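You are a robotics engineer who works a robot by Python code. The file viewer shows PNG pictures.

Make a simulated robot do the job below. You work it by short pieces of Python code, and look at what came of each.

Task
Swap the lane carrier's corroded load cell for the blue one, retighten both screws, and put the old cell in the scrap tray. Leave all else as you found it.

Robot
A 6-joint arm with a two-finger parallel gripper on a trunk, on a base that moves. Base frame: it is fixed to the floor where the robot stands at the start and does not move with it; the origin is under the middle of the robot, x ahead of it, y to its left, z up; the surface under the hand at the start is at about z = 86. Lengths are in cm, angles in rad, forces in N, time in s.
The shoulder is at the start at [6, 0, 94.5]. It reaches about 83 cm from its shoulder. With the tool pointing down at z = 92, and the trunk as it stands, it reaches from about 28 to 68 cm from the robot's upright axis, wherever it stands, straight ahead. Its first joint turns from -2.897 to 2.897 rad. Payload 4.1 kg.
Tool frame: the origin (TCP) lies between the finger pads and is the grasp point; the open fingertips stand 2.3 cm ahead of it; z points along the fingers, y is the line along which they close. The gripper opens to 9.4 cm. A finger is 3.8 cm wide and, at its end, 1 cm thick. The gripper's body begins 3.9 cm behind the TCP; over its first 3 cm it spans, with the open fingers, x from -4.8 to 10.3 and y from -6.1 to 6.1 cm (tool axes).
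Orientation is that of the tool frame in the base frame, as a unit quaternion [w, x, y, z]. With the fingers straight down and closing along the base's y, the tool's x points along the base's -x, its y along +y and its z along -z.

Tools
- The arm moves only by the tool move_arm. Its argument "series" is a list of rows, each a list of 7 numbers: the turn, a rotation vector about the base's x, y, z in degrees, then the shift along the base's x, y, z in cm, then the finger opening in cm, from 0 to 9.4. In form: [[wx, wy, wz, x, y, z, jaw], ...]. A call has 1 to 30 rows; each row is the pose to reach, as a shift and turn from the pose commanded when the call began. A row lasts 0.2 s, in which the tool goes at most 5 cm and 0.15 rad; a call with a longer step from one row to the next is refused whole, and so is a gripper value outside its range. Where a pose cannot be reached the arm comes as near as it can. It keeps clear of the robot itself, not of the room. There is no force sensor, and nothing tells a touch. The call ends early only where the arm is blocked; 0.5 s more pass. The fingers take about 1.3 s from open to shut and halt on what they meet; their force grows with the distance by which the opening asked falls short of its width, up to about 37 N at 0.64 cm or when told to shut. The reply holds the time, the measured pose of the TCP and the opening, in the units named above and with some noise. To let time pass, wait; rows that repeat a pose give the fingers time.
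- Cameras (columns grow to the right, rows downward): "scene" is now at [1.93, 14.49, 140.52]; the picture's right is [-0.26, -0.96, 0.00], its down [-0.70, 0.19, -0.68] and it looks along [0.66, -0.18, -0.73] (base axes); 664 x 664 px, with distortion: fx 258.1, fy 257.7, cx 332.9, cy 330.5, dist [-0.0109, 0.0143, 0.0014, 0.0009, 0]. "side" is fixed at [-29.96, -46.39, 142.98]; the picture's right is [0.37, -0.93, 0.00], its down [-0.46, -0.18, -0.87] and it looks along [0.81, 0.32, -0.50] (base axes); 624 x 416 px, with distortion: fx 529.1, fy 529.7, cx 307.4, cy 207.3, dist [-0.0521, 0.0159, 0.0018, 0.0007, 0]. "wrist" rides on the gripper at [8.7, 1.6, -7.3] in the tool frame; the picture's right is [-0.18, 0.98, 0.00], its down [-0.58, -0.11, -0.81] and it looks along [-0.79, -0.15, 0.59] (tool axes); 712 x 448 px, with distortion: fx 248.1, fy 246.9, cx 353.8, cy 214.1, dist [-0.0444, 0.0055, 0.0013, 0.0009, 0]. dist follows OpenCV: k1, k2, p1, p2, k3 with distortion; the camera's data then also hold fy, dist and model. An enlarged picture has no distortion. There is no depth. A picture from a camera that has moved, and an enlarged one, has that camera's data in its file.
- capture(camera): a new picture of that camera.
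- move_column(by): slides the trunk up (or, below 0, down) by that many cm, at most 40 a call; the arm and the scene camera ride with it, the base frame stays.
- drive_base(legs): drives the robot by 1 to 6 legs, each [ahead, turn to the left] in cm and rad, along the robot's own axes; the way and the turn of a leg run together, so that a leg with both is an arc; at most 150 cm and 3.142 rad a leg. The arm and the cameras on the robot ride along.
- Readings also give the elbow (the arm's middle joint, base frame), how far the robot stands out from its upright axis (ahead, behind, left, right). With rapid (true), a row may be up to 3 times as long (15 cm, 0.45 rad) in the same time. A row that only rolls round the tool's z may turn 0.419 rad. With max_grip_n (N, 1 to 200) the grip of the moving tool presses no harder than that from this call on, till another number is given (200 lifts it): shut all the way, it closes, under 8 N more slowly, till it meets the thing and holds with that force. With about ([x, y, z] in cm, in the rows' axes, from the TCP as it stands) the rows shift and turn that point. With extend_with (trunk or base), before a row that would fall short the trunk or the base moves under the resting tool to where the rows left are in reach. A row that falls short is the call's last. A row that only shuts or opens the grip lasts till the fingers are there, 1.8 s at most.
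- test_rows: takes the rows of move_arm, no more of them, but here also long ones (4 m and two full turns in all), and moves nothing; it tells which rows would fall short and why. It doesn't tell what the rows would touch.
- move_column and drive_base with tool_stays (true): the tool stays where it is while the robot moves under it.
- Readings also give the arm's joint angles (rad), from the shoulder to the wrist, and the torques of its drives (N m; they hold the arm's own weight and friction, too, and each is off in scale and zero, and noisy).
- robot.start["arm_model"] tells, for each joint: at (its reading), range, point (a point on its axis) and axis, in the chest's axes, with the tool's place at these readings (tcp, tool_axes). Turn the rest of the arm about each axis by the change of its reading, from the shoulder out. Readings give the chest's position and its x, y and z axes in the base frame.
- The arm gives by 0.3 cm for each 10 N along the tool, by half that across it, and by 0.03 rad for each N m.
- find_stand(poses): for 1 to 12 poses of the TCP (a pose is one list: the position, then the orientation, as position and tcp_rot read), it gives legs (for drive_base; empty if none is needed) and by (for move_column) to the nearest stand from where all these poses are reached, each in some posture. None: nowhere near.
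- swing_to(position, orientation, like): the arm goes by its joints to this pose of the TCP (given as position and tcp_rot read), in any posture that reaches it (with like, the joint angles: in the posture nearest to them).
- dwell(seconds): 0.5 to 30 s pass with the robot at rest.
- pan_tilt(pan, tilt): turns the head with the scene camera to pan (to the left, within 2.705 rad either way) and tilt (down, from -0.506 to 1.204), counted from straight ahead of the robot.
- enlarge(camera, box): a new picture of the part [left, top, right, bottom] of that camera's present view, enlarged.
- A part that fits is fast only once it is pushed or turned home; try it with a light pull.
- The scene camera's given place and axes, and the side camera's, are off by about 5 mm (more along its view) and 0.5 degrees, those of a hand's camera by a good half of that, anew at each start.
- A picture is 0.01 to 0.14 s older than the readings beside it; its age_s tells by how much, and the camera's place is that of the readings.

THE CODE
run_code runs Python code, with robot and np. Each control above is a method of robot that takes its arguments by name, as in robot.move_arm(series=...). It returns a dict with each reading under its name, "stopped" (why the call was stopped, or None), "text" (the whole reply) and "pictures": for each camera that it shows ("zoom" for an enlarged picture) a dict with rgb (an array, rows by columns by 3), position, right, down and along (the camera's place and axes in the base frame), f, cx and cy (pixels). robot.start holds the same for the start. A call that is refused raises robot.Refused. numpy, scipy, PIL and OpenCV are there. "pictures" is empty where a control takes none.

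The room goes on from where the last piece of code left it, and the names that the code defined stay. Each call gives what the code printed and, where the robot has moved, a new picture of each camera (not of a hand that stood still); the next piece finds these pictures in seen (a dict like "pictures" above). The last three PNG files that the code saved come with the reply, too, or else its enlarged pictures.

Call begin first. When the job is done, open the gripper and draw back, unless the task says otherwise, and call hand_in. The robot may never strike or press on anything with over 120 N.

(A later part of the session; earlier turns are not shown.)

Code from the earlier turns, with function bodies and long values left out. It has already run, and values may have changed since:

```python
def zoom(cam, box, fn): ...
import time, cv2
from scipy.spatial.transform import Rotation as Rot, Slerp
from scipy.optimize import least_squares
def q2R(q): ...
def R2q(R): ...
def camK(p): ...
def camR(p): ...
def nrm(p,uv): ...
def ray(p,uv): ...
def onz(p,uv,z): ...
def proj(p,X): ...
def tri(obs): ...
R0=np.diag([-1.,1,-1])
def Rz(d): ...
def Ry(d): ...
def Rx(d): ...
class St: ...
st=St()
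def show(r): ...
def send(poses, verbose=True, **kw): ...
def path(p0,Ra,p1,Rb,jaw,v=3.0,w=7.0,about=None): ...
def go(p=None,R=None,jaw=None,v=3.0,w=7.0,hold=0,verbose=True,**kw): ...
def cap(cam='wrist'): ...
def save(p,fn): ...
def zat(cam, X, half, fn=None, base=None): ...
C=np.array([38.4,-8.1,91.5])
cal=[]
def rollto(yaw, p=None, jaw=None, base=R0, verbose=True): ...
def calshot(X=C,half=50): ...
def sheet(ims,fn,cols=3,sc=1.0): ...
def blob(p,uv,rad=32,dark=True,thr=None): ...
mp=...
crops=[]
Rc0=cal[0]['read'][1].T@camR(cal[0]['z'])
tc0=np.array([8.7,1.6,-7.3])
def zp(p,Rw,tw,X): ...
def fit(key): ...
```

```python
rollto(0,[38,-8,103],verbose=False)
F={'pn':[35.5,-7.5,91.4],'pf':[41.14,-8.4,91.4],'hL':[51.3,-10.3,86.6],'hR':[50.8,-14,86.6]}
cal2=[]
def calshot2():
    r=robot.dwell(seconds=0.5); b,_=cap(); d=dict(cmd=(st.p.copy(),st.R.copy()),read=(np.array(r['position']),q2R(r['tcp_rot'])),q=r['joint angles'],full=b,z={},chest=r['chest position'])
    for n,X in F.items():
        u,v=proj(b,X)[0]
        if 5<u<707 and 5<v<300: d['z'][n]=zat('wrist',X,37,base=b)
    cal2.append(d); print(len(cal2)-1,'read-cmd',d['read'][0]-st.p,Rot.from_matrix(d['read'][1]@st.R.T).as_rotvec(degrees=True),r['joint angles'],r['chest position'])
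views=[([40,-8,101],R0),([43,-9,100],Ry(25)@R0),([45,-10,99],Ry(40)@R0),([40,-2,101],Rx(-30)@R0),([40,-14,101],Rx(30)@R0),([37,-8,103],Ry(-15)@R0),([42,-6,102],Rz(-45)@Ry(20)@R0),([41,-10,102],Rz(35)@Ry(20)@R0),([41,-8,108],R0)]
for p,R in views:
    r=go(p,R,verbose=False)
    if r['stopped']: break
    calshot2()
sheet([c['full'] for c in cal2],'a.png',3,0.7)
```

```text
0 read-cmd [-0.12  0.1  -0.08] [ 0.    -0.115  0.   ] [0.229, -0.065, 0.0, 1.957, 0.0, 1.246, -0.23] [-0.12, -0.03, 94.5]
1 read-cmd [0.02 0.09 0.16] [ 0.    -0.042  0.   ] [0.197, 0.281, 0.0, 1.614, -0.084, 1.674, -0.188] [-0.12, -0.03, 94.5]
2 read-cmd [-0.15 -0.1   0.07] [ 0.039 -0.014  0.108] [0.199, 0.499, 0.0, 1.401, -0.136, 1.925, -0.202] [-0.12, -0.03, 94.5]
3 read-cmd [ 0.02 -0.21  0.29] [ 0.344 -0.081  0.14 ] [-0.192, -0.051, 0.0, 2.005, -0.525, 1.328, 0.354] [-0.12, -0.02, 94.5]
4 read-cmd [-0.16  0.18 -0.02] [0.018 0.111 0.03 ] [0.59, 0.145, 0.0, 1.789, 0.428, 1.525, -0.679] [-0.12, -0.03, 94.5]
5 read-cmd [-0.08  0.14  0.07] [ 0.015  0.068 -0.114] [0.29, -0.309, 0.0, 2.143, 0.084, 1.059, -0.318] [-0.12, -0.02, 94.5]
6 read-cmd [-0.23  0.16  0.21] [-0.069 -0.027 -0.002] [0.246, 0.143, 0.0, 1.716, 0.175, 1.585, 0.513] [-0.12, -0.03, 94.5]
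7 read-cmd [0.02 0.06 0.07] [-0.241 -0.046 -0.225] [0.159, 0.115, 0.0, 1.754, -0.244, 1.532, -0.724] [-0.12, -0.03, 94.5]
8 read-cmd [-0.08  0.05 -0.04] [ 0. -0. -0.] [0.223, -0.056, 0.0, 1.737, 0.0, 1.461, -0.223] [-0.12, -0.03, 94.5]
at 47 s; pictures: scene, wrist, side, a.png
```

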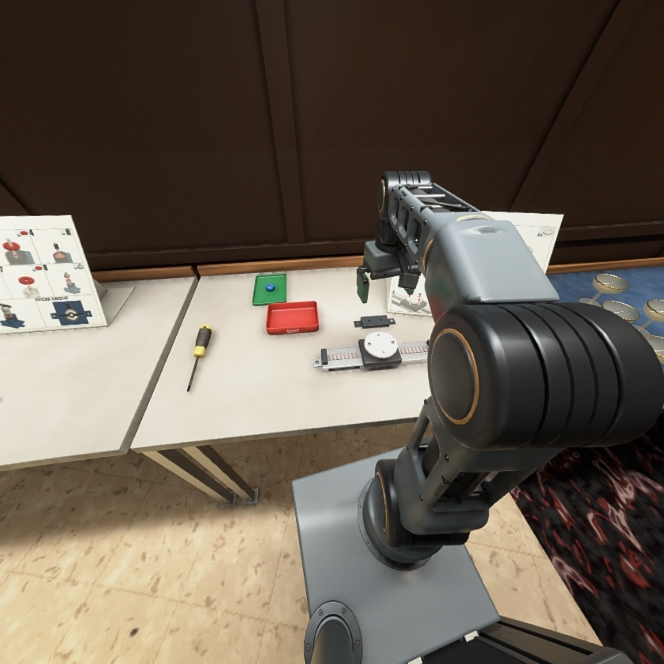

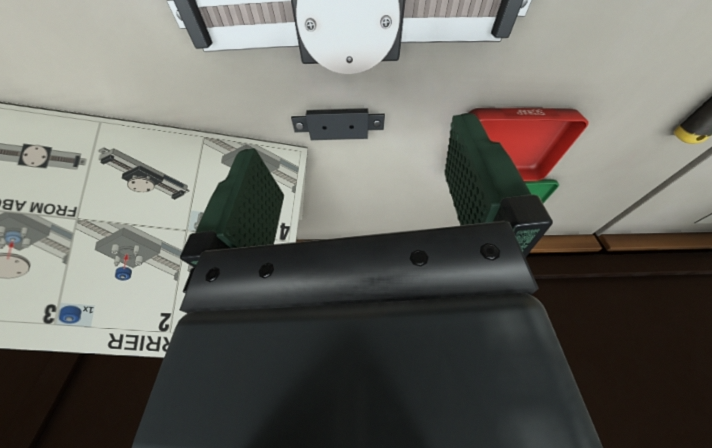

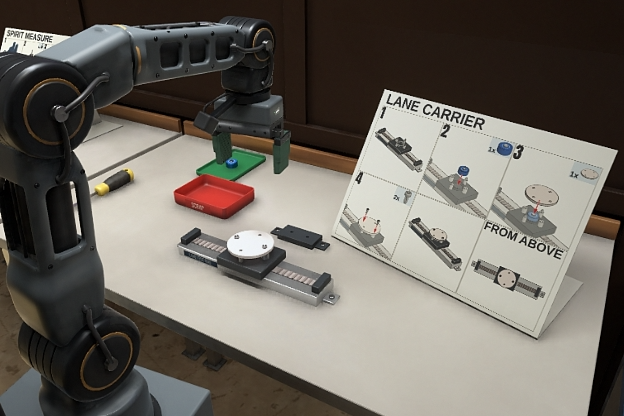

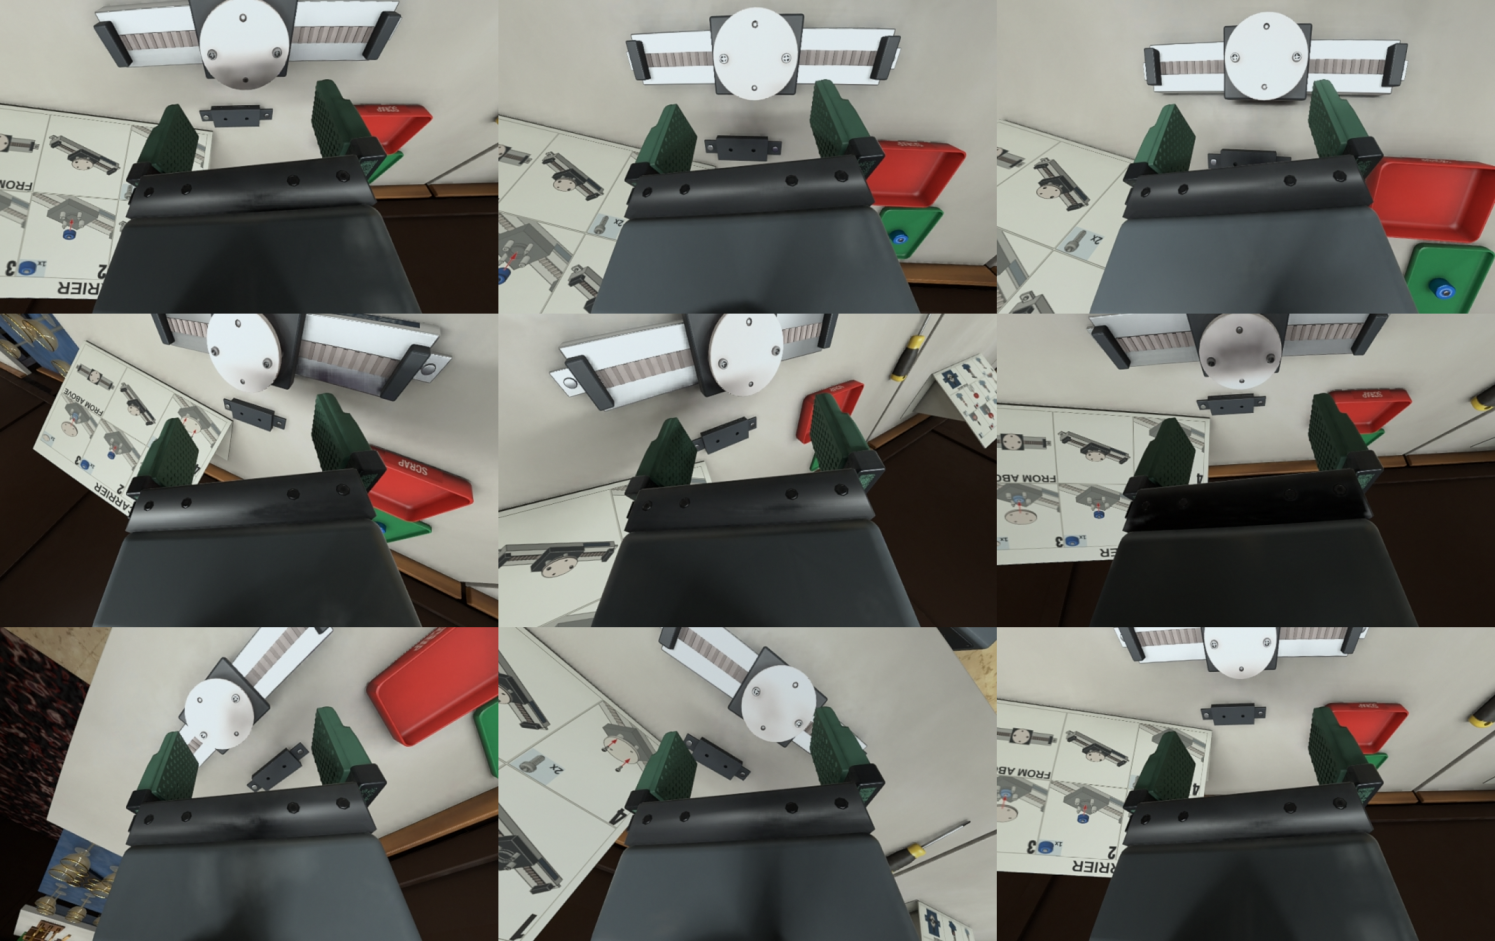

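```python
def findhole(p,X,diam=0.5,search=0.9):
    uv=proj(p,X)[0]; d=(np.array(X)-p['position'])@p['along']; s=p['f']/d
    g=cv2.cvtColor(p['rgb'],cv2.COLOR_RGB2GRAY).astype(np.float32); sig=diam*s/2/1.5
    L=cv2.GaussianBlur(g,(0,0),sig)-cv2.GaussianBlur(g,(0,0),sig*1.8)
    yy,xx=np.mgrid[:g.shape[0],:g.shape[1]]; L[(xx-uv[0])**2+(yy-uv[1])**2>(search*s)**2]=1e9
    k=np.unravel_index(np.argmin(L),L.shape)
    return blob(p,(k[1],k[0]),diam*s/2*1.5)
crops=[]
for c in cal2:
    c['pts']={}
    for n in F:
        if n in c['z']:
            try:
                uv,e=findhole(c['z'][n],F[n],0.55 if n[0]=='p' else 0.5,0.7); c['pts'][n]=uv
                im=c['z'][n]['rgb'].copy(); cv2.ellipse(im,e,(255,0,0),1)
                cr=cv2.getRectSubPix(im,(100,100),(float(uv[0]),float(uv[1])))
            except Exception as ex: print(ex); cr=np.zeros((100,100,3),np.uint8)
        else: cr=np.zeros((100,100,3),np.uint8)
        crops.append(cr)
sheet(crops,'a.png',8,1.5)
```

```text
at 47 s; pictures: a.png
```

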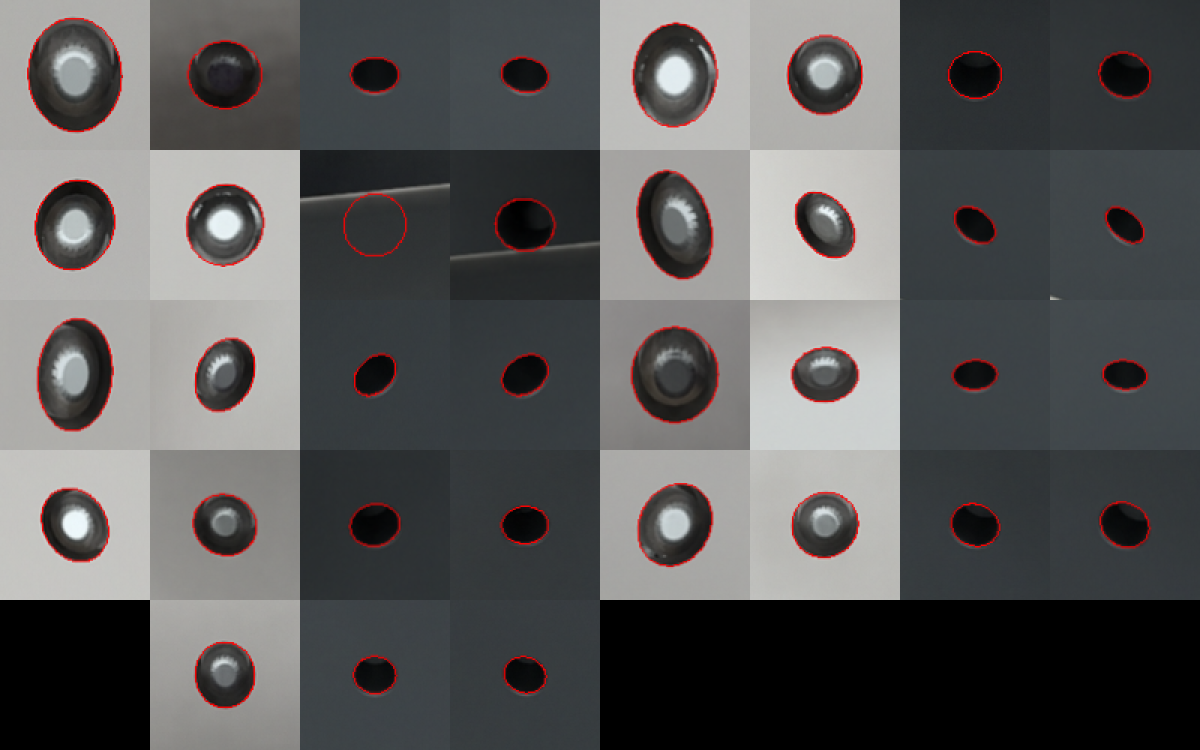

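```python
for n in ('hL','hR'): cal2[2]['pts'].pop(n,None)
names=['pn','pf','sL','sR','hL','hR']
V=[]
for c in cal: V.append(dict(cmd=c['cmd'],read=c['read'],q=c['q'],obs=[(j,c['z'],c['pts'][j],0.008 if j<2 else 0.025) for j in range(4)]))
for c in cal2: V.append(dict(cmd=c['cmd'],read=c['read'],q=c['q'],obs=[(names.index(n),c['z'][n],uv,0.01) for n,uv in c['pts'].items()]))
X0=np.array([[35.5,-7.5,91.4],[41.14,-8.4,91.4],[38.8,-4.94,91.8],[37.85,-10.94,91.8],[51.3,-10.3,86.6],[50.8,-14,86.6]])
def fit2(w):
    def res(x):
        Rc=Rot.from_rotvec(x[:3]).as_matrix()@Rc0; tc=tc0+x[3:6]; X=x[6:24].reshape(-1,3); D=x[24:].reshape(-1,6); out=[]
        for v,dd in zip(V,D):
            p=v['read'][0]*w+v['cmd'][0]*(1-w)+dd[:3]; R=Rot.from_rotvec(dd[3:]).as_matrix()@v['read'][1]; tw=p+R@tc
            for j,z,uv,sg in v['obs']:
                out+=list((zp(z,R@Rc,tw,X[j])[0]-uv)*np.linalg.norm(X[j]-tw)/z['f']/sg)
        return np.r_[out,(D[:,:3]/0.07).ravel(),(D[:,3:]/0.0015).ravel(),x[3:6]/0.3,x[:3]/0.005]
    s=least_squares(res,np.r_[np.zeros(6),X0.ravel(),np.zeros(6*len(V))]); 
    print(w,'cost',s.cost,np.degrees(s.x[:3]),s.x[3:6]); return s
for w in (0,0.5,0.75,1): s=fit2(w)
print(s.x[6:24].reshape(-1,3)); D=s.x[24:].reshape(-1,6)
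for v,d in zip(V,D): print(d[:3],np.degrees(d[3:]),' true-cmd',v['read'][0]+d[:3]-v['cmd'][0])
print(np.sqrt(np.diag(np.linalg.inv(s.jac.T@s.jac)))[:24])
```

```text
0 cost 71.49392067715051 [-0.175 -0.07   0.067] [-0.011 -0.071 -0.189]
0.5 cost 36.66446541980109 [-0.169 -0.088  0.081] [ 0.033 -0.036 -0.311]
0.75 cost 32.980838979355966 [-0.166 -0.097  0.089] [ 0.056 -0.019 -0.372]
1 cost 38.45897207702599 [-0.163 -0.106  0.096] [ 0.078 -0.002 -0.433]
[[ 35.577  -7.498  91.991]
 [ 41.099  -8.376  91.996]
 [ 38.805  -4.985  92.3  ]
 [ 37.875 -10.883  92.291]
 [ 51.123 -10.176  87.19 ]
 [ 50.555 -13.722  87.188]]
[-0.023 -0.026  0.014] [-0.006  0.011 -0.016]  true-cmd [ 0.067 -0.116 -0.296]
[ 0.101 -0.074 -0.008] [-0.012 -0.009 -0.013]  true-cmd [-0.299  0.136 -0.128]
[-0.022 -0.079  0.03 ] [-0.006  0.009 -0.019]  true-cmd [ 0.178  0.101 -0.13 ]
[-0.048 -0.008 -0.065] [-0.006  0.002  0.053]  true-cmd [0.002 0.242 0.105]
[0.09  0.005 0.053] [-0.005 -0.018 -0.004]  true-cmd [-0.03   0.225  0.063]
[-0.032  0.016  0.029] [ 0.009  0.039 -0.042]  true-cmd [-0.192  0.116 -0.001]
[ 0.047 -0.001  0.029] [-0.001 -0.031 -0.023]  true-cmd [-0.093  0.029  0.109]
[0.098 0.058 0.06 ] [-0.01  -0.033 -0.018]  true-cmd [-0.142  0.008  0.09 ]
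[-0.074  0.016 -0.036] [ 0.009 -0.004  0.037]  true-cmd [-0.134  0.136  0.124]
[-0.013  0.003  0.031] [-0.02  -0.024  0.047]  true-cmd [-0.133  0.103 -0.049]
[-0.138  0.02  -0.036] [0.02  0.046 0.033]  true-cmd [-0.118  0.11   0.124]
[-0.037  0.024  0.025] [ 0.006  0.013 -0.012]  true-cmd [-0.187 -0.076  0.095]
[ 0.034  0.041 -0.004] [-0.021 -0.04  -0.009]  true-cmd [ 0.054 -0.169  0.286]
[ 0.107 -0.078 -0.037] [-0.02   0.016 -0.035]  true-cmd [-0.053  0.102 -0.057]
[-0.081  0.053 -0.068] [ 0.031  0.042 -0.039]  true-cmd [-0.161  0.193  0.002]
[ 0.065 -0.03  -0.06 ] [0.021 0.007 0.062]  true-cmd [-0.165  0.13   0.15 ]
[-0.065  0.047 -0.034] [0.021 0.056 0.001]  true-cmd [-0.045  0.107  0.036]
[-0.008  0.011  0.075] [-0.014 -0.073 -0.013]  true-cmd [-0.088  0.061  0.035]
[0.001 0.002 0.002 0.059 0.036 0.106 0.028 0.022 0.062 0.024 0.022 0.062 0.024 0.027 0.064 0.024 0.028 0.064 0.073 0.036 0.077 0.072 0.046 0.078]
at 47 s; pictures: none, as the robot has not moved
```

```python
s=fit2(0.75); Rc=Rot.from_rotvec(s.x[:3]).as_matrix()@Rc0; tc=tc0+s.x[3:6]; PT=dict(zip(names,s.x[6:24].reshape(-1,3).copy())); print(PT,tc)
def est(r=None):
    r=st.last if r is None else r
    return np.array(r['position'])*0.75+st.p*0.25, q2R(r['tcp_rot'])
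def setpose(p,t,R):
    p=dict(p); p['position']=np.array(t); p['right'],p['down'],p['along']=R.T; return p
CORR={}
def fix(cam,p):
    if cam=='wrist':
        t,R=est(); o=setpose(p,t+R@tc,R@Rc); o['tool']=(t,R); return o
    if cam in CORR:
        dR,dt=CORR[cam]; return setpose(p,np.array(p['position'])+dt,camR(p)@dR)
    return p
def settle(t=0.5):
    st.last=robot.dwell(seconds=t); return st.last
def pic(cam='wrist'): return fix(cam,robot.capture(camera=cam)['pictures'][cam])
def zx(cam,X,half=None,fn=None,base=None):
    if base is None: base=pic(cam)
    H,W=base['rgb'].shape[:2]
    if half is None: half=H/12
    u,v=proj(base,X)[0]; hw=half*W/H
    u=min(max(u,hw),W-hw); v=min(max(v,half),H-half)
    r=robot.enlarge(camera=cam,box=[int(round(u-hw)),int(round(v-half)),int(round(u+hw)),int(round(v+half))])
    p=fix(cam,r['pictures']['zoom'])
    if fn: save(p,fn)
    return p
def mark(p,Xs,col=(255,0,0),sz=8):
    im=(p['rgb']).copy()
    for u,v in proj(p,Xs):
        cv2.drawMarker(im,(int(round(u)),int(round(v))),col,cv2.MARKER_CROSS,sz,1)
    return im
go([45,36,103],R0); st.yaw=0; settle()
crops=[]; OB={}
for cam in ('side','scene'):
    OB[cam]=[]
    for n in ('pn','pf','hL','hR'):
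        z=zx(cam,PT[n]); uv,e=findhole(z,PT[n],0.5,1.0); OB[cam].append((z,uv,PT[n])); print(cam,n,uv-proj(z,PT[n])[0])
        im=z['rgb'].copy(); cv2.ellipse(im,e,(255,0,0),1); crops.append(cv2.getRectSubPix(im,(100,100),(float(uv[0]),float(uv[1]))))
sheet(crops,'a.png',4,2)
```

```text
0.75 cost 32.980838979355966 [-0.166 -0.097  0.089] [ 0.056 -0.019 -0.372]
{'pn': array([35.605, -7.527, 91.93 ]), 'pf': array([41.125, -8.404, 91.937]), 'sL': array([38.832, -5.015, 92.24 ]), 'sR': array([ 37.903, -10.91 ,  92.231]), 'hL': array([ 51.138, -10.2  ,  87.136]), 'hR': array([ 50.57 , -13.744,  87.134])} [ 8.756  1.581 -7.672]
t 50.6 pos [ 44.96  35.79 102.97] err [-0.04 -0.21 -0.03] rerr [-0.229  0.115  0.115] open 9.39 stop None
   q [-0.745  0.538  0.     1.103 -0.002  1.503  0.745] tau [  0.11 -18.54   0.47  -6.91   0.14   0.03  -0.13]
side pn [ 9.742 12.818]
side pf [ 9.931 11.297]
side hL [-10.243 -24.826]
side hR [  2.314 -21.995]
scene pn [-7.574 -2.35 ]
scene pf [-7.061 -0.785]
scene hL [-6.164  0.272]
scene hR [-6.576  0.451]
at 51 s; pictures: scene, wrist, side, a.png
```

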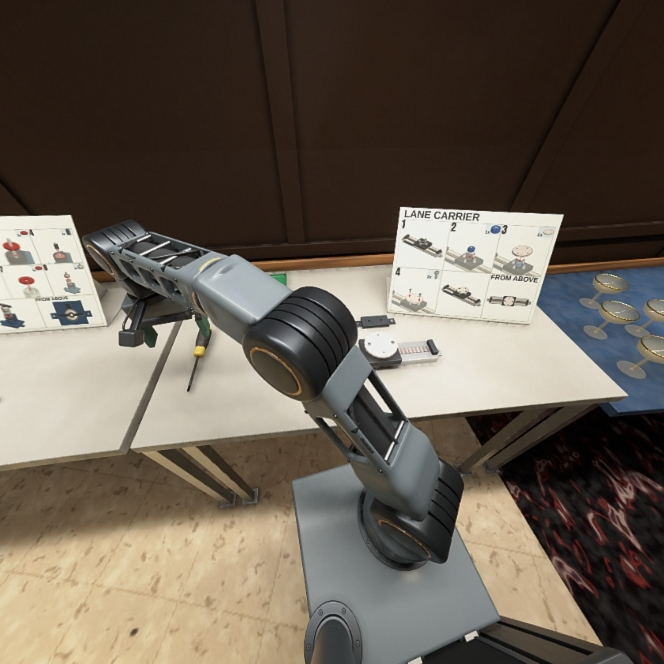

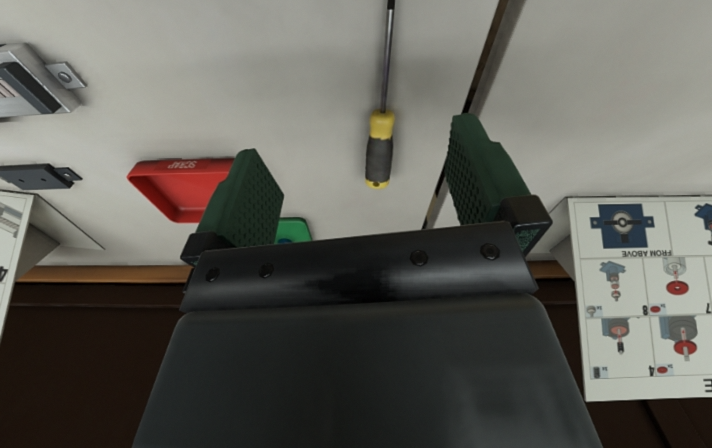

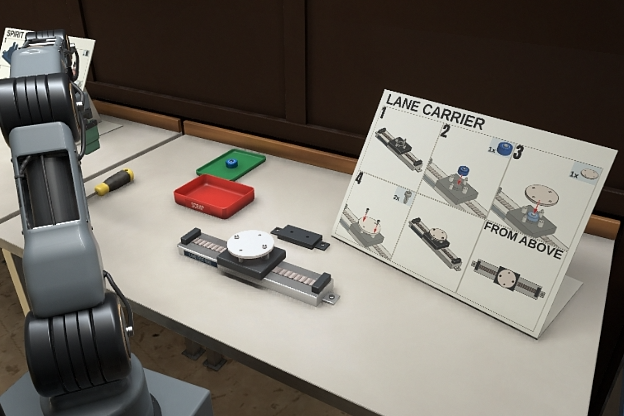

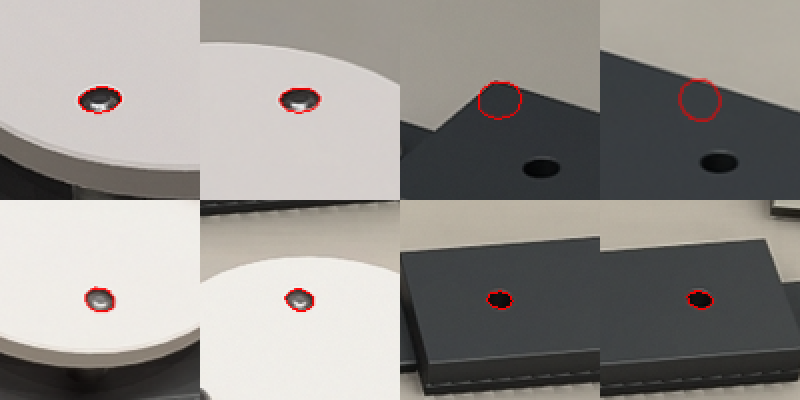

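```python
for k,d in ((2,(20.5,34)),(3,(9.5,31))):
    z,uv,X=OB['side'][k]; uv2,e=blob(z,uv+d,14); OB['side'][k]=(z,uv2,X); print(uv2-proj(z,X)[0])
def camfit(cam):
    def res(x):
        out=[]
        for z,uv,X in OB[cam]:
            out+=list((zp(z,camR(z)@Rot.from_rotvec(x[:3]).as_matrix(),z['position']+x[3:],X)[0]-uv)/1.0)
        return np.r_[out,x[:3]/0.008,x[3:]/0.5]
    s=least_squares(res,np.zeros(6)); print(cam,np.degrees(s.x[:3]),s.x[3:],s.fun[:-6]); CORR[cam]=(Rot.from_rotvec(s.x[:3]).as_matrix(),s.x[3:])
camfit('side');camfit('scene')
go([38,37,100],Ry(0)@R0); settle(); w1=pic(); z1=zx('wrist',[50,37.5,87],110,'a.png')
go([48,30,98],Rz(70)@R0); st.yaw=70; settle(); w2=pic(); z2=zx('wrist',[52,37.5,87],130,'b.png')
z3=zx('side',[55,37.5,87],35,'c.png')
```

```text
[10.414  9.549]
[11.846  9.557]
side [ 0.033 -0.206  0.247] [0.427 0.142 0.01 ] [ 0.218 -0.199  0.019 -0.017  0.294  0.129 -0.55   0.088]
scene [ 0.166  0.104 -0.018] [-0.413 -0.01   0.087] [ 0.076  0.475 -0.009 -0.196 -0.06  -0.102  0.    -0.212]
t 52.2 pos [ 37.98  37.19 100.12] err [-0.02  0.19  0.12] rerr [-0.115 -0.     0.   ] open 9.39 stop None
   q [-0.859  0.394  0.     1.403 -0.002  1.344  0.859] tau [  0.41 -15.93   0.45  -7.39   0.14   0.18  -0.13]
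t 55.3 pos [47.86 30.02 98.11] err [-0.14  0.02  0.11] rerr [-0.066  0.094  0.303] open 9.39 stop None
   q [-0.621  0.49   0.     1.323  0.002  1.33  -0.606] tau [ -0.83 -17.07   0.49  -7.51   0.     0.07  -0.05]
at 56 s; pictures: scene, wrist, side, a.png, b.png, c.png
```

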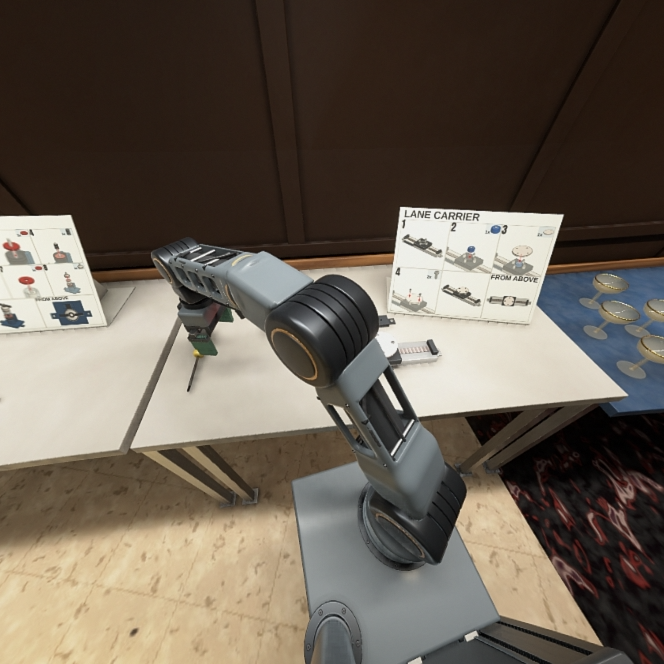

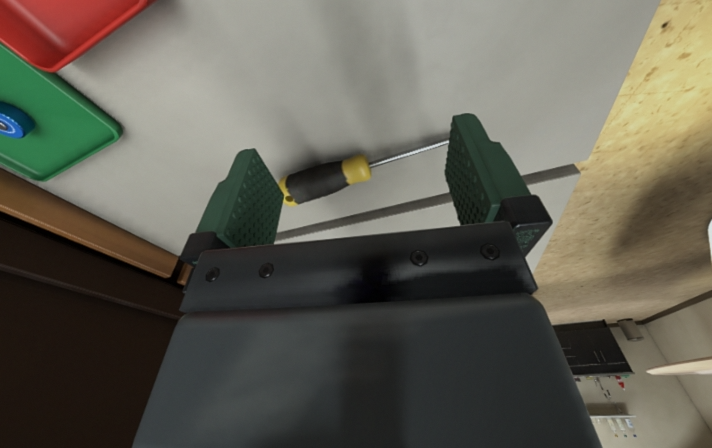

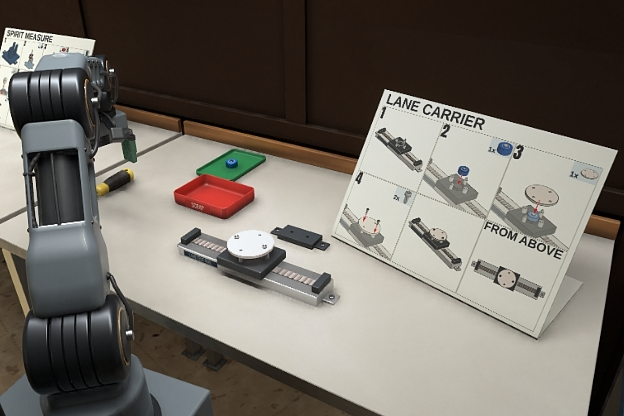

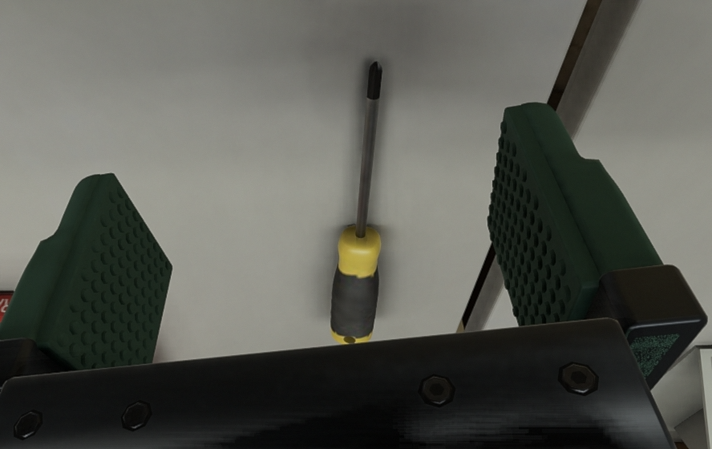

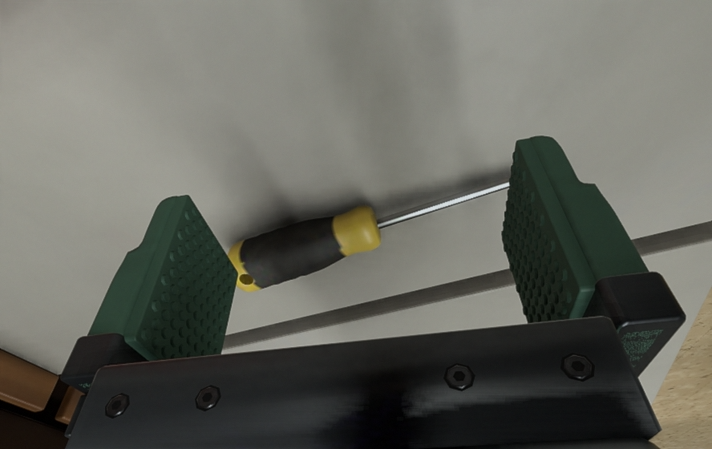

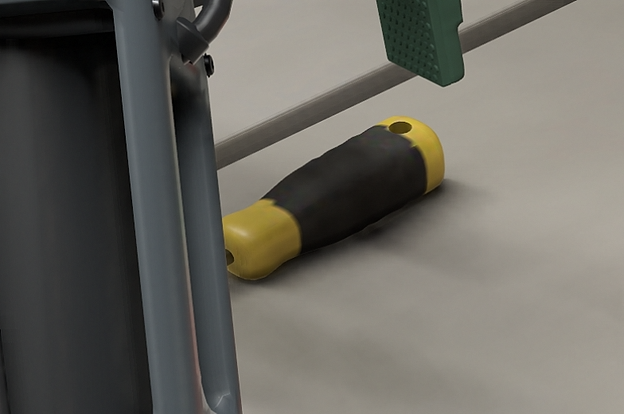

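```python
go([50,37,101],Rz(82)@Ry(10)@R0); st.yaw=82; settle(); w3=pic(); z4=zx('wrist',[52,37.5,87],95,'a.png'); z5=zx('wrist',[42,39,87],38,'b.png'); z6=zx('wrist',[57,37,87],50,'c.png')
```

```text
t 56.8 pos [ 49.82  36.84 100.95] err [-0.18 -0.16 -0.05] rerr [0.09  0.123 0.176] open 9.39 stop None
   q [-0.735  0.892  0.     0.572 -0.113  1.81  -0.717] tau [  0.01 -22.09   0.33  -6.48  -0.04   0.2   -0.07]
at 57 s; pictures: scene, wrist, side, a.png, b.png, c.png
```

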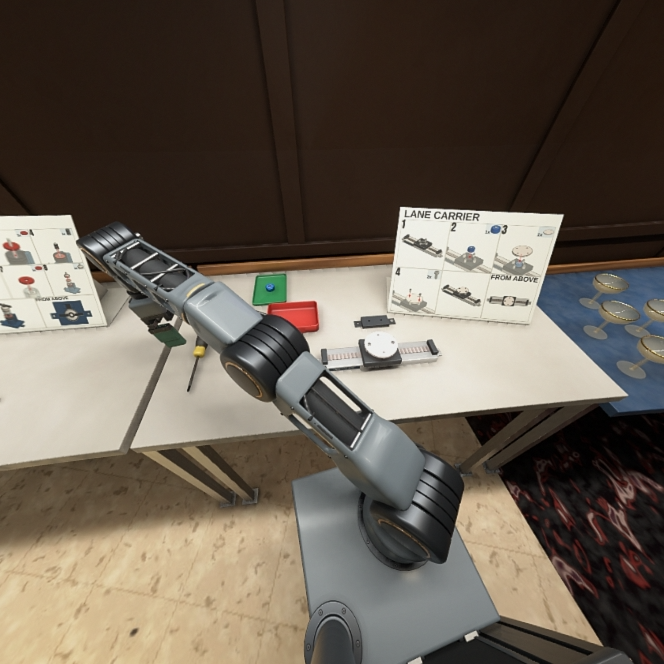

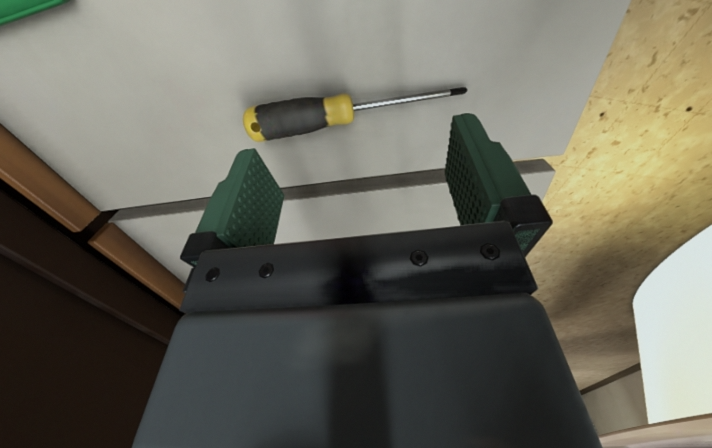

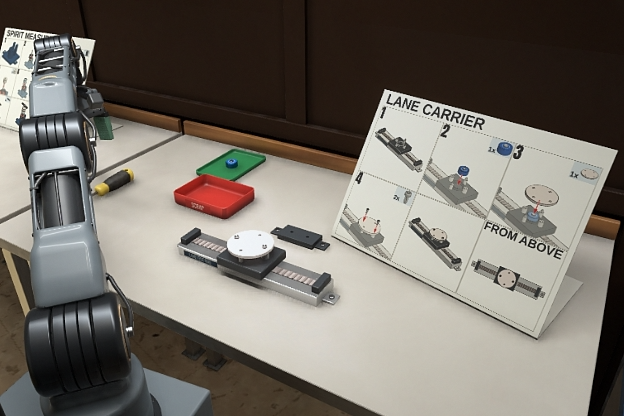

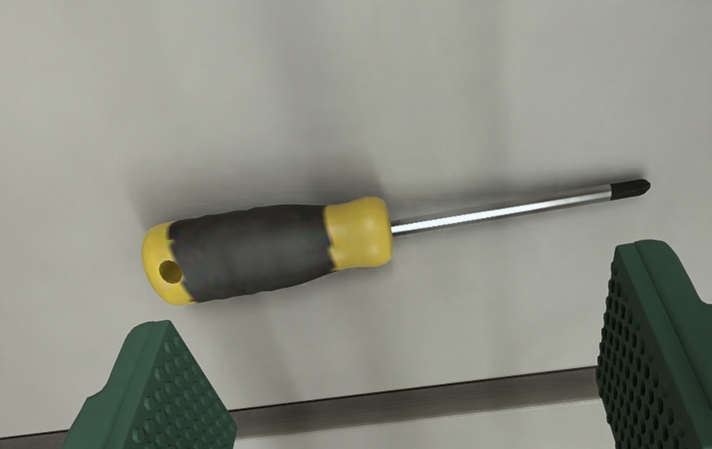

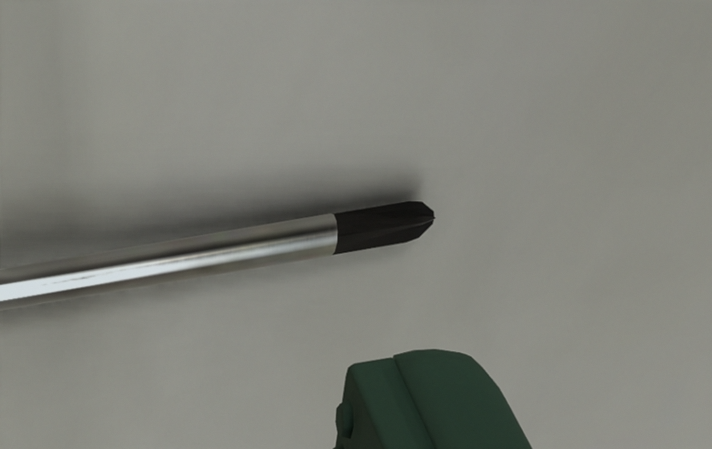

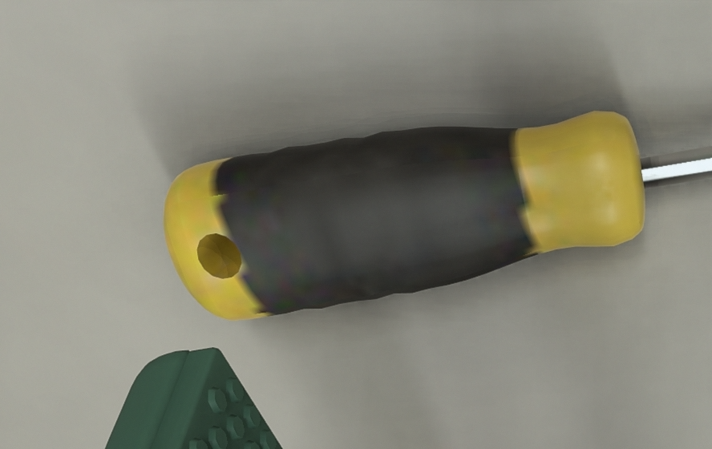

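```python
tip,e=tri([(z1,(376,62)),(z5,(434,214))]); print('tip',tip,e)
col,e=tri([(z1,(360,234)),(z4,(391,229)),(z2,(376,226)),(z3,(227,258))]); print('collar',col,e)
hole,e=tri([(z3,(400,127)),(z6,(219,256)),(z2,(246,280)),(z1,(350,340))]); print('hole',hole,e)
blk,e=tri([(z1,(373.5,98)),(z5,(334,234))]); print('black start',blk,e)
ax=(col-tip)/np.linalg.norm(col-tip); print(ax,np.linalg.norm(col-tip))
def online(p,uv,a,d):
    o,v=ray(p,uv); A=np.c_[d,-v]; t=np.linalg.lstsq(A,o-a,rcond=None)[0]; return t[0],np.linalg.norm(a+d*t[0]-o-v*t[1])
print('end',online(z6,(166,235),tip,ax))
for uv in [(230,158),(240,319),(330,142),(330,305),(440,127),(440,288),(520,128),(560,248),(605,111),(605,246)]: print(uv,online(z6,uv,tip,ax))
print('shaft',online(z5,(334,213),tip,ax),online(z5,(333,254),tip,ax))
sc=pic('scene'); print('corner',tri([(w3,(564,155)),(w2,(588,160)),(sc,(133,449))]))
zc=zx('wrist',[30,49,85.5],38,'a.png'); zd=zx('scene',[30,49,85.5],56,'b.png')
```

```text
tip [40.544 39.558 86.288] [np.float64(0.09072103072412842), np.float64(0.09072103072412348)]
collar [50.688 37.885 86.865] [np.float64(0.04433044877395859), np.float64(0.11737917155054453), np.float64(0.16611246122888426), np.float64(0.2272145227635208)]
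hole [59.259 36.062 88.963] [np.float64(0.16690630217105484), np.float64(0.12924066225144995), np.float64(0.10339722890993032), np.float64(0.0831062545714714)]
black start [42.116 39.303 86.486] [np.float64(0.09424371631639632), np.float64(0.09424371631640537)]
[ 0.985 -0.163  0.056] 10.297448601130002
end (np.float64(20.9402265582551), np.float64(0.5442835417358913))
(230, 158) (np.float64(18.989877048867356), np.float64(1.8113874571081938))
(240, 319) (np.float64(19.830056827733788), np.float64(1.4425548374743484))
(330, 142) (np.float64(16.772830816968312), np.float64(1.770176591914028))
(330, 305) (np.float64(17.705437710469436), np.float64(1.465769135129715))
(440, 127) (np.float64(14.386057739158177), np.float64(1.677443290886228))
(440, 288) (np.float64(15.152273295273202), np.float64(1.4959827266755326))
(520, 128) (np.float64(12.721349848134839), np.float64(1.389913892129746))
(560, 248) (np.float64(12.340013890305208), np.float64(1.0891746666094575))
(605, 111) (np.float64(10.891859952924802), np.float64(1.4210646820091795))
(605, 246) (np.float64(11.35213062773508), np.float64(1.203236978430116))
shaft (np.float64(1.5421682843672713), np.float64(0.3551825366915054)) (np.float64(1.5595714486182946), np.float64(0.24190742633883516))
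corner (array([30.391, 49.438, 85.725]), [np.float64(0.3356613344366886), np.float64(0.2179915455552816), np.float64(0.5455499196160417)])
at 57 s; pictures: a.png, b.png
```

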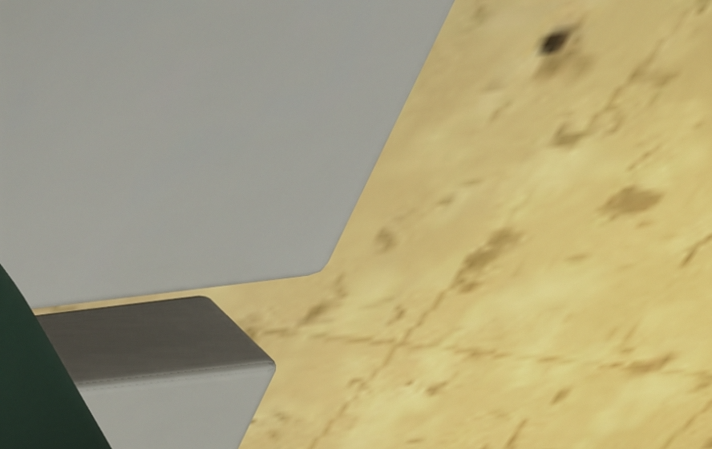

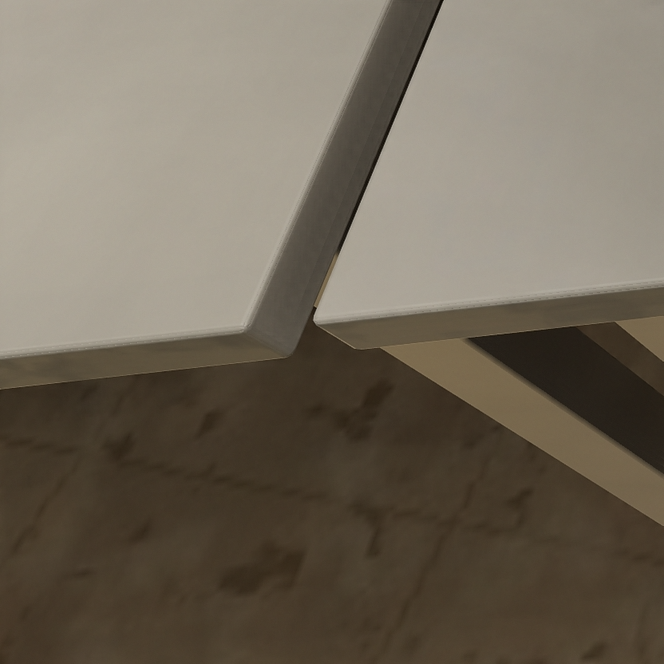

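```python
def toolcam(p): return setpose(p,tc,Rc)
def zt(X,half=None,fn=None):
    # wrist zoom round a tool-frame point; returns picture in world pose
    t,R=est(); return zx('wrist',t+R@np.array(X,float),half,fn)
a=zt([1.0,4.7,2.0],45,'a.png'); b=zt([1.0,-4.7,2.0],45,'b.png')
for n,P in (('a',a),('b',b)):
    sgn=1 if n=='a' else -1
    save(mark(toolcam(P),[[1.9,sgn*4.695,2.3],[-1.9,sgn*4.695,2.3],[1.9,sgn*5.7,2.3],[1.9,sgn*4.695,0],[0,sgn*4.695,0],[1.9,sgn*4.695,-2.3]]),n+'.png')
TZ=85.65
print([onz(zc,uv,TZ) for uv in [(454,0),(330,262)]],[onz(zd,uv,TZ) for uv in [(318,321),(663,283)]],onz(w3,(629,0),TZ),onz(w2,(661,0),TZ))
e1=zx('scene',[26,22,85.6],56); save(e1,'c.png')
```

```text
[array([29.482, 44.563, 85.65 ]), array([30.227, 49.636, 85.65 ])] [array([30.453, 49.318, 85.65 ]), array([28.686, 37.949, 85.65 ])] [28.383 36.453 85.65 ] [28.077 35.415 85.65 ]
at 57 s; pictures: a.png, b.png, c.png
```

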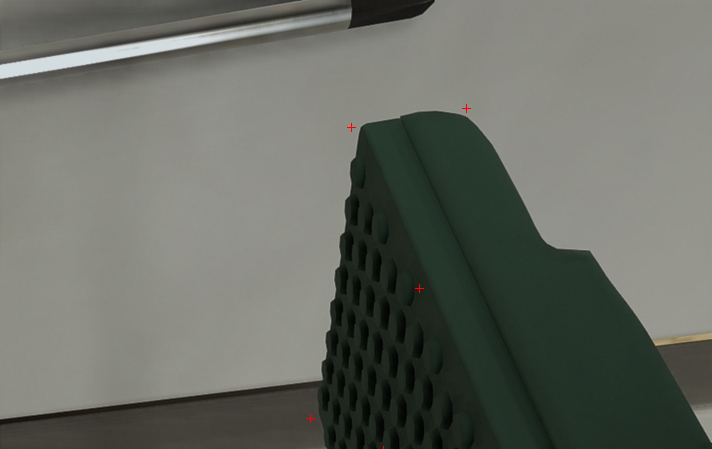

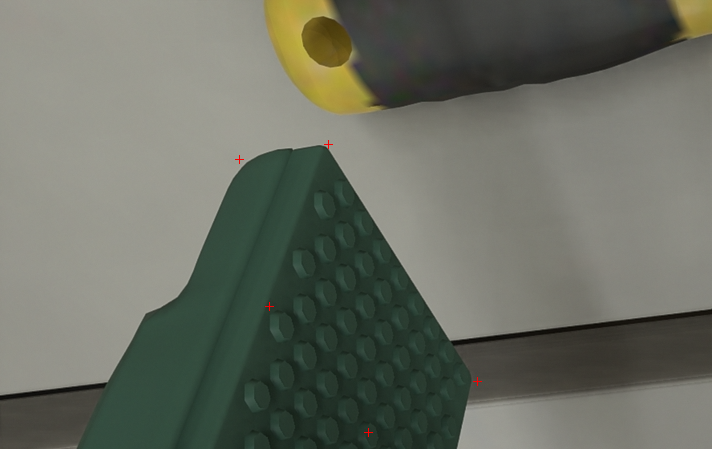

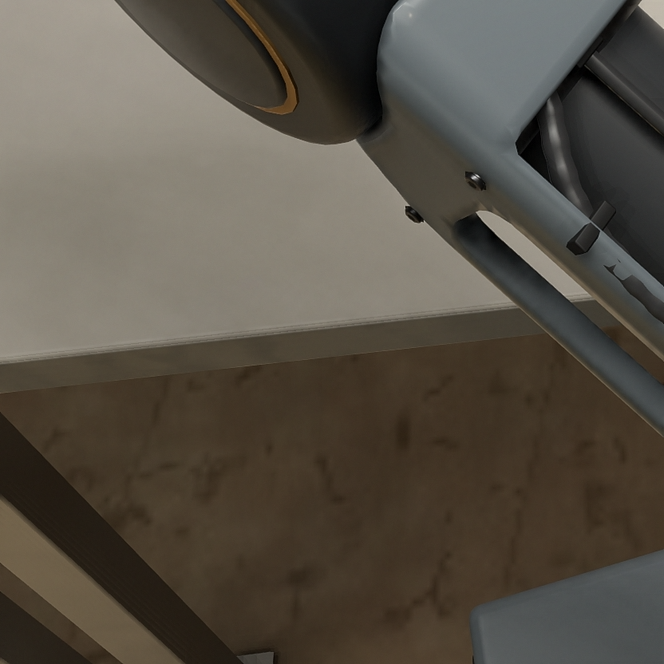

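```python
SD0=dict(tip=tip.copy(),ax=ax.copy())
EN=np.array([0.988,-0.153,0]); EN/=np.linalg.norm(EN); E0=np.array([27.85,33,TZ]); EY=np.degrees(np.arctan2(EN[1],EN[0])); print(EY)
g=tip+ax*14.8; G0=np.array([g[0],g[1],88.3]); print(G0)
def test(poses):
    rows=[[float(x) for x in list(Rot.from_matrix(R@st.R.T).as_rotvec(degrees=True))+list(np.array(p)-st.p)+[st.jaw]] for p,R in poses]
    print(robot.test_rows(series=rows)['text'])
go(G0+[0,0,7],Rz(-9.4)@R0,jaw=6); st.yaw=-9.4
Pl=E0+EN*3.2; Pl[2]=88.3
Rh=lambda pitch: Rz(EY)@Ry(-(90-pitch))@Rz(180)@R0
print(Rh(5))
test([(G0,st.R),(G0+[0,0,7],st.R),(Pl+[5,0,7],Rz(80)@R0),(Pl+[0,0,7],Rz(EY+180)@R0),(Pl,Rz(EY+180)@R0),(Pl+[0,0,12],Rz(EY+180)@R0),(E0-EN*3+[0,0,14],Rh(45)),(E0-EN*6+[0,0,12],Rh(5)),(E0-EN*6+[0,0,2.3],Rh(5)),(E0+[0,0,2.3],Rh(5))])
settle(); z=zx('wrist',g,70); save(mark(z,[tip+ax*t for t in (10.3,14.8,21)]),'a.png')
```

```text
-8.802804459590982
[55.124 37.153 88.3  ]
t 60.5 pos [54.98 37.18 95.17] err [-0.144  0.027 -0.13 ] rerr [ 0.095 -0.238 -0.004] open 6.03 stop None
   q [-0.649  0.972  0.     0.592  0.002  1.573  0.813] tau [ -0.19 -23.66   0.58  -6.97   0.08   0.05  -0.11]
[[ 0.086 -0.153  0.984]
 [-0.013 -0.988 -0.152]
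 [ 0.996 -0.    -0.087]]
would fall short: row 4, 5, 6, 7, 8, 9, 10 (row 4: joint 6 at its end (1 is at the shoulder); short by 1.4 cm and 1.169 rad; another posture of the arm reaches the last pose; with extend_with the robot looks for a place from which the rows are in reach)
at 61 s; pictures: scene, wrist, side, a.png
```

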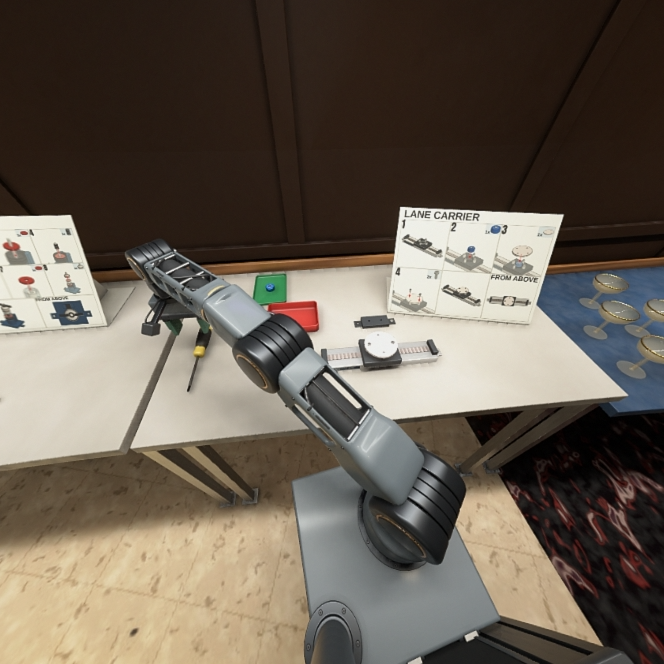

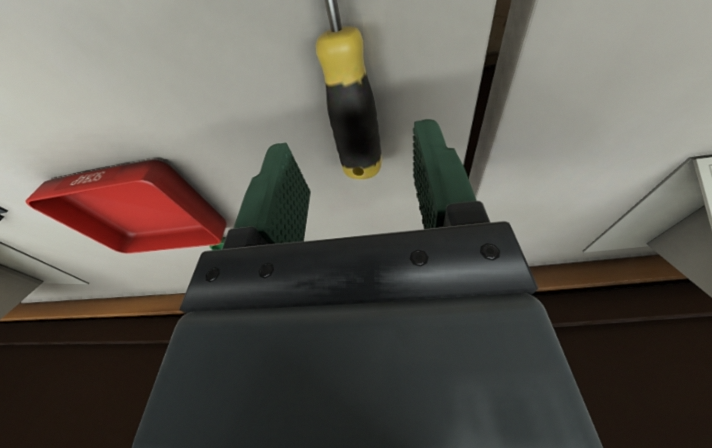

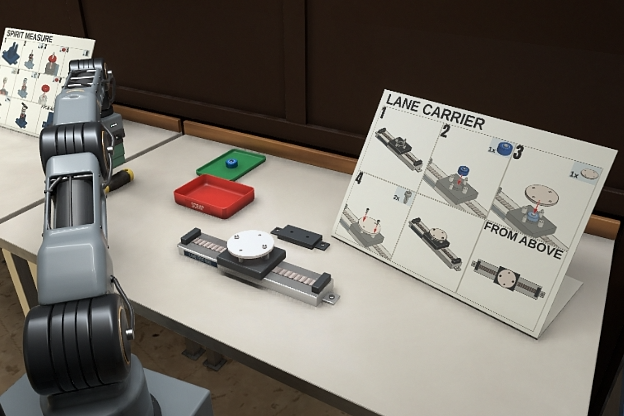

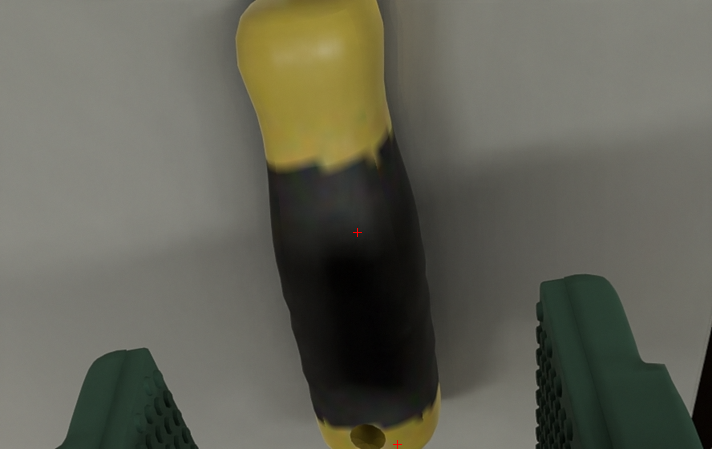

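```python
AM=robot.start['arm_model']
def fk(q,chest=None,allp=False):
    T=np.eye(4); pts=[]
    for i in range(7):
        pts.append(T[:3,:3]@np.array(AM['point'][i])+T[:3,3])
        if i==2: continue
        a=np.array(AM['axis'][i],float); a/=np.linalg.norm(a); Rm=Rot.from_rotvec(a*(q[i]-AM['at'][i])).as_matrix(); pt=np.array(AM['point'][i])
        M=np.eye(4); M[:3,:3]=Rm; M[:3,3]=pt-Rm@pt; T=T@M
    ch=np.array(st.last['chest position'] if chest is None else chest)
    p=T[:3,:3]@np.array(AM['tcp'])+T[:3,3]+ch; R=T[:3,:3]@np.array(AM['tool_axes']).T
    return (p,R,np.array(pts)+ch) if allp else (p,R)
def ik(p,R,q0,chest=None):
    idx=[0,1,3,4,5,6]
    def res(x):
        q=np.zeros(7); q[idx]=x; pp,RR=fk(q,chest); return np.r_[pp-p,30*Rot.from_matrix(RR@R.T).as_rotvec()]
    s=least_squares(res,np.array(q0)[idx]); q=np.zeros(7); q[idx]=s.x; return q,np.linalg.norm(s.fun)
def chk(poses,q=None):
    q=np.array(st.last['joint angles']) if q is None else q; p0,Ra=fk(q); lim=np.array(AM['range'])
    for p,R in poses:
        bad=set()
        for pp,RR,_ in path(p0,Ra,np.array(p,float),R,0,4,10):
            q,e=ik(pp,RR,q); bad|=set(np.where((q<lim[:,0]-1e-6)|(q>lim[:,1]+1e-6))[0].tolist())
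        p0,Ra=np.array(p,float),R; print(p0,q,round(e,3),bad)
    return q
for v in V[:18:3]: print(fk(v['q'])[0]-v['read'][0], fk(v['q'])[0]-v['cmd'][0])
print(fk(st.last['joint angles'])[0],st.last['position'])
qH=chk([(G0,st.R),(G0+[0,0,7],st.R),(Pl+[5,0,7],Rz(80)@R0),(Pl+[0,0,7],Rz(EY+180)@R0),(Pl,Rz(EY+180)@R0),(Pl+[0,0,12],Rz(EY+180)@R0),(E0-EN*3+[0,0,14],Rh(45)),(E0-EN*6+[0,0,12],Rh(5)),(E0-EN*6+[0,0,2.3],Rh(5)),(E0+[0,0,2.3],Rh(5))])
print(fk(qH,allp=True)[2])
```

```text
[-0.134 -0.077  0.038] [-0.044 -0.167 -0.272]
[-0.19  -0.037 -0.06 ] [-0.14   0.213  0.11 ]
[-0.052 -0.026  0.03 ] [-0.192  0.004  0.11 ]
[-0.145 -0.021  0.073] [-0.265  0.079 -0.007]
[-0.085  0.027 -0.034] [-0.065 -0.183  0.256]
[-0.059 -0.008 -0.065] [-0.289  0.152  0.145]
[54.892 37.201 95.225] [54.96, 37.16, 95.21]
[55.124 37.153 88.3  ] [-0.647  0.981  0.     0.782  0.     1.379  0.811] 0.0 set()
[55.124 37.153 95.3  ] [-0.647  0.993  0.     0.552  0.     1.596  0.811] 0.0 set()
[36.012 32.51  95.3  ] [-0.824  0.281  0.     1.712  0.     1.149 -0.573] 0.0 set()
[31.012 32.51  95.3  ] [-0.913  0.184  0.     1.842  0.     1.116 -2.075] 0.0 set()
[31.012 32.51  88.3  ] [-0.913  0.28   0.     1.941  0.     0.921 -2.075] 0.0 set()
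[ 31.012  32.51  100.3  ] [-0.913  0.14   0.     1.743  0.     1.258 -2.075] 0.0 set()
[24.885 33.459 99.65 ] [-1.385  0.041  0.     2.043 -0.863  1.195 -1.211] 0.0 set()
[21.921 33.918 97.65 ] [-1.608  0.303  0.     2.163 -1.367  1.621 -0.662] 0.0 set()
[21.921 33.918 87.95 ] [-1.608  0.567  0.     2.161 -1.361  1.567 -0.405] 0.0 set()
[27.85 33.   87.95] [-1.444  0.556  0.     2.186 -1.512  1.501 -0.401] 0.0 set()
[[  5.88   -0.03   78.42 ]
 [  5.878  -0.031  94.51 ]
 [  6.497   4.877 102.457]
 [  8.348  19.369 119.102]
 [  9.293  26.844 110.591]
 [ 10.425  35.698  89.493]
 [ 17.316  34.631  88.883]]
at 61 s; pictures: none, as the robot has not moved
```

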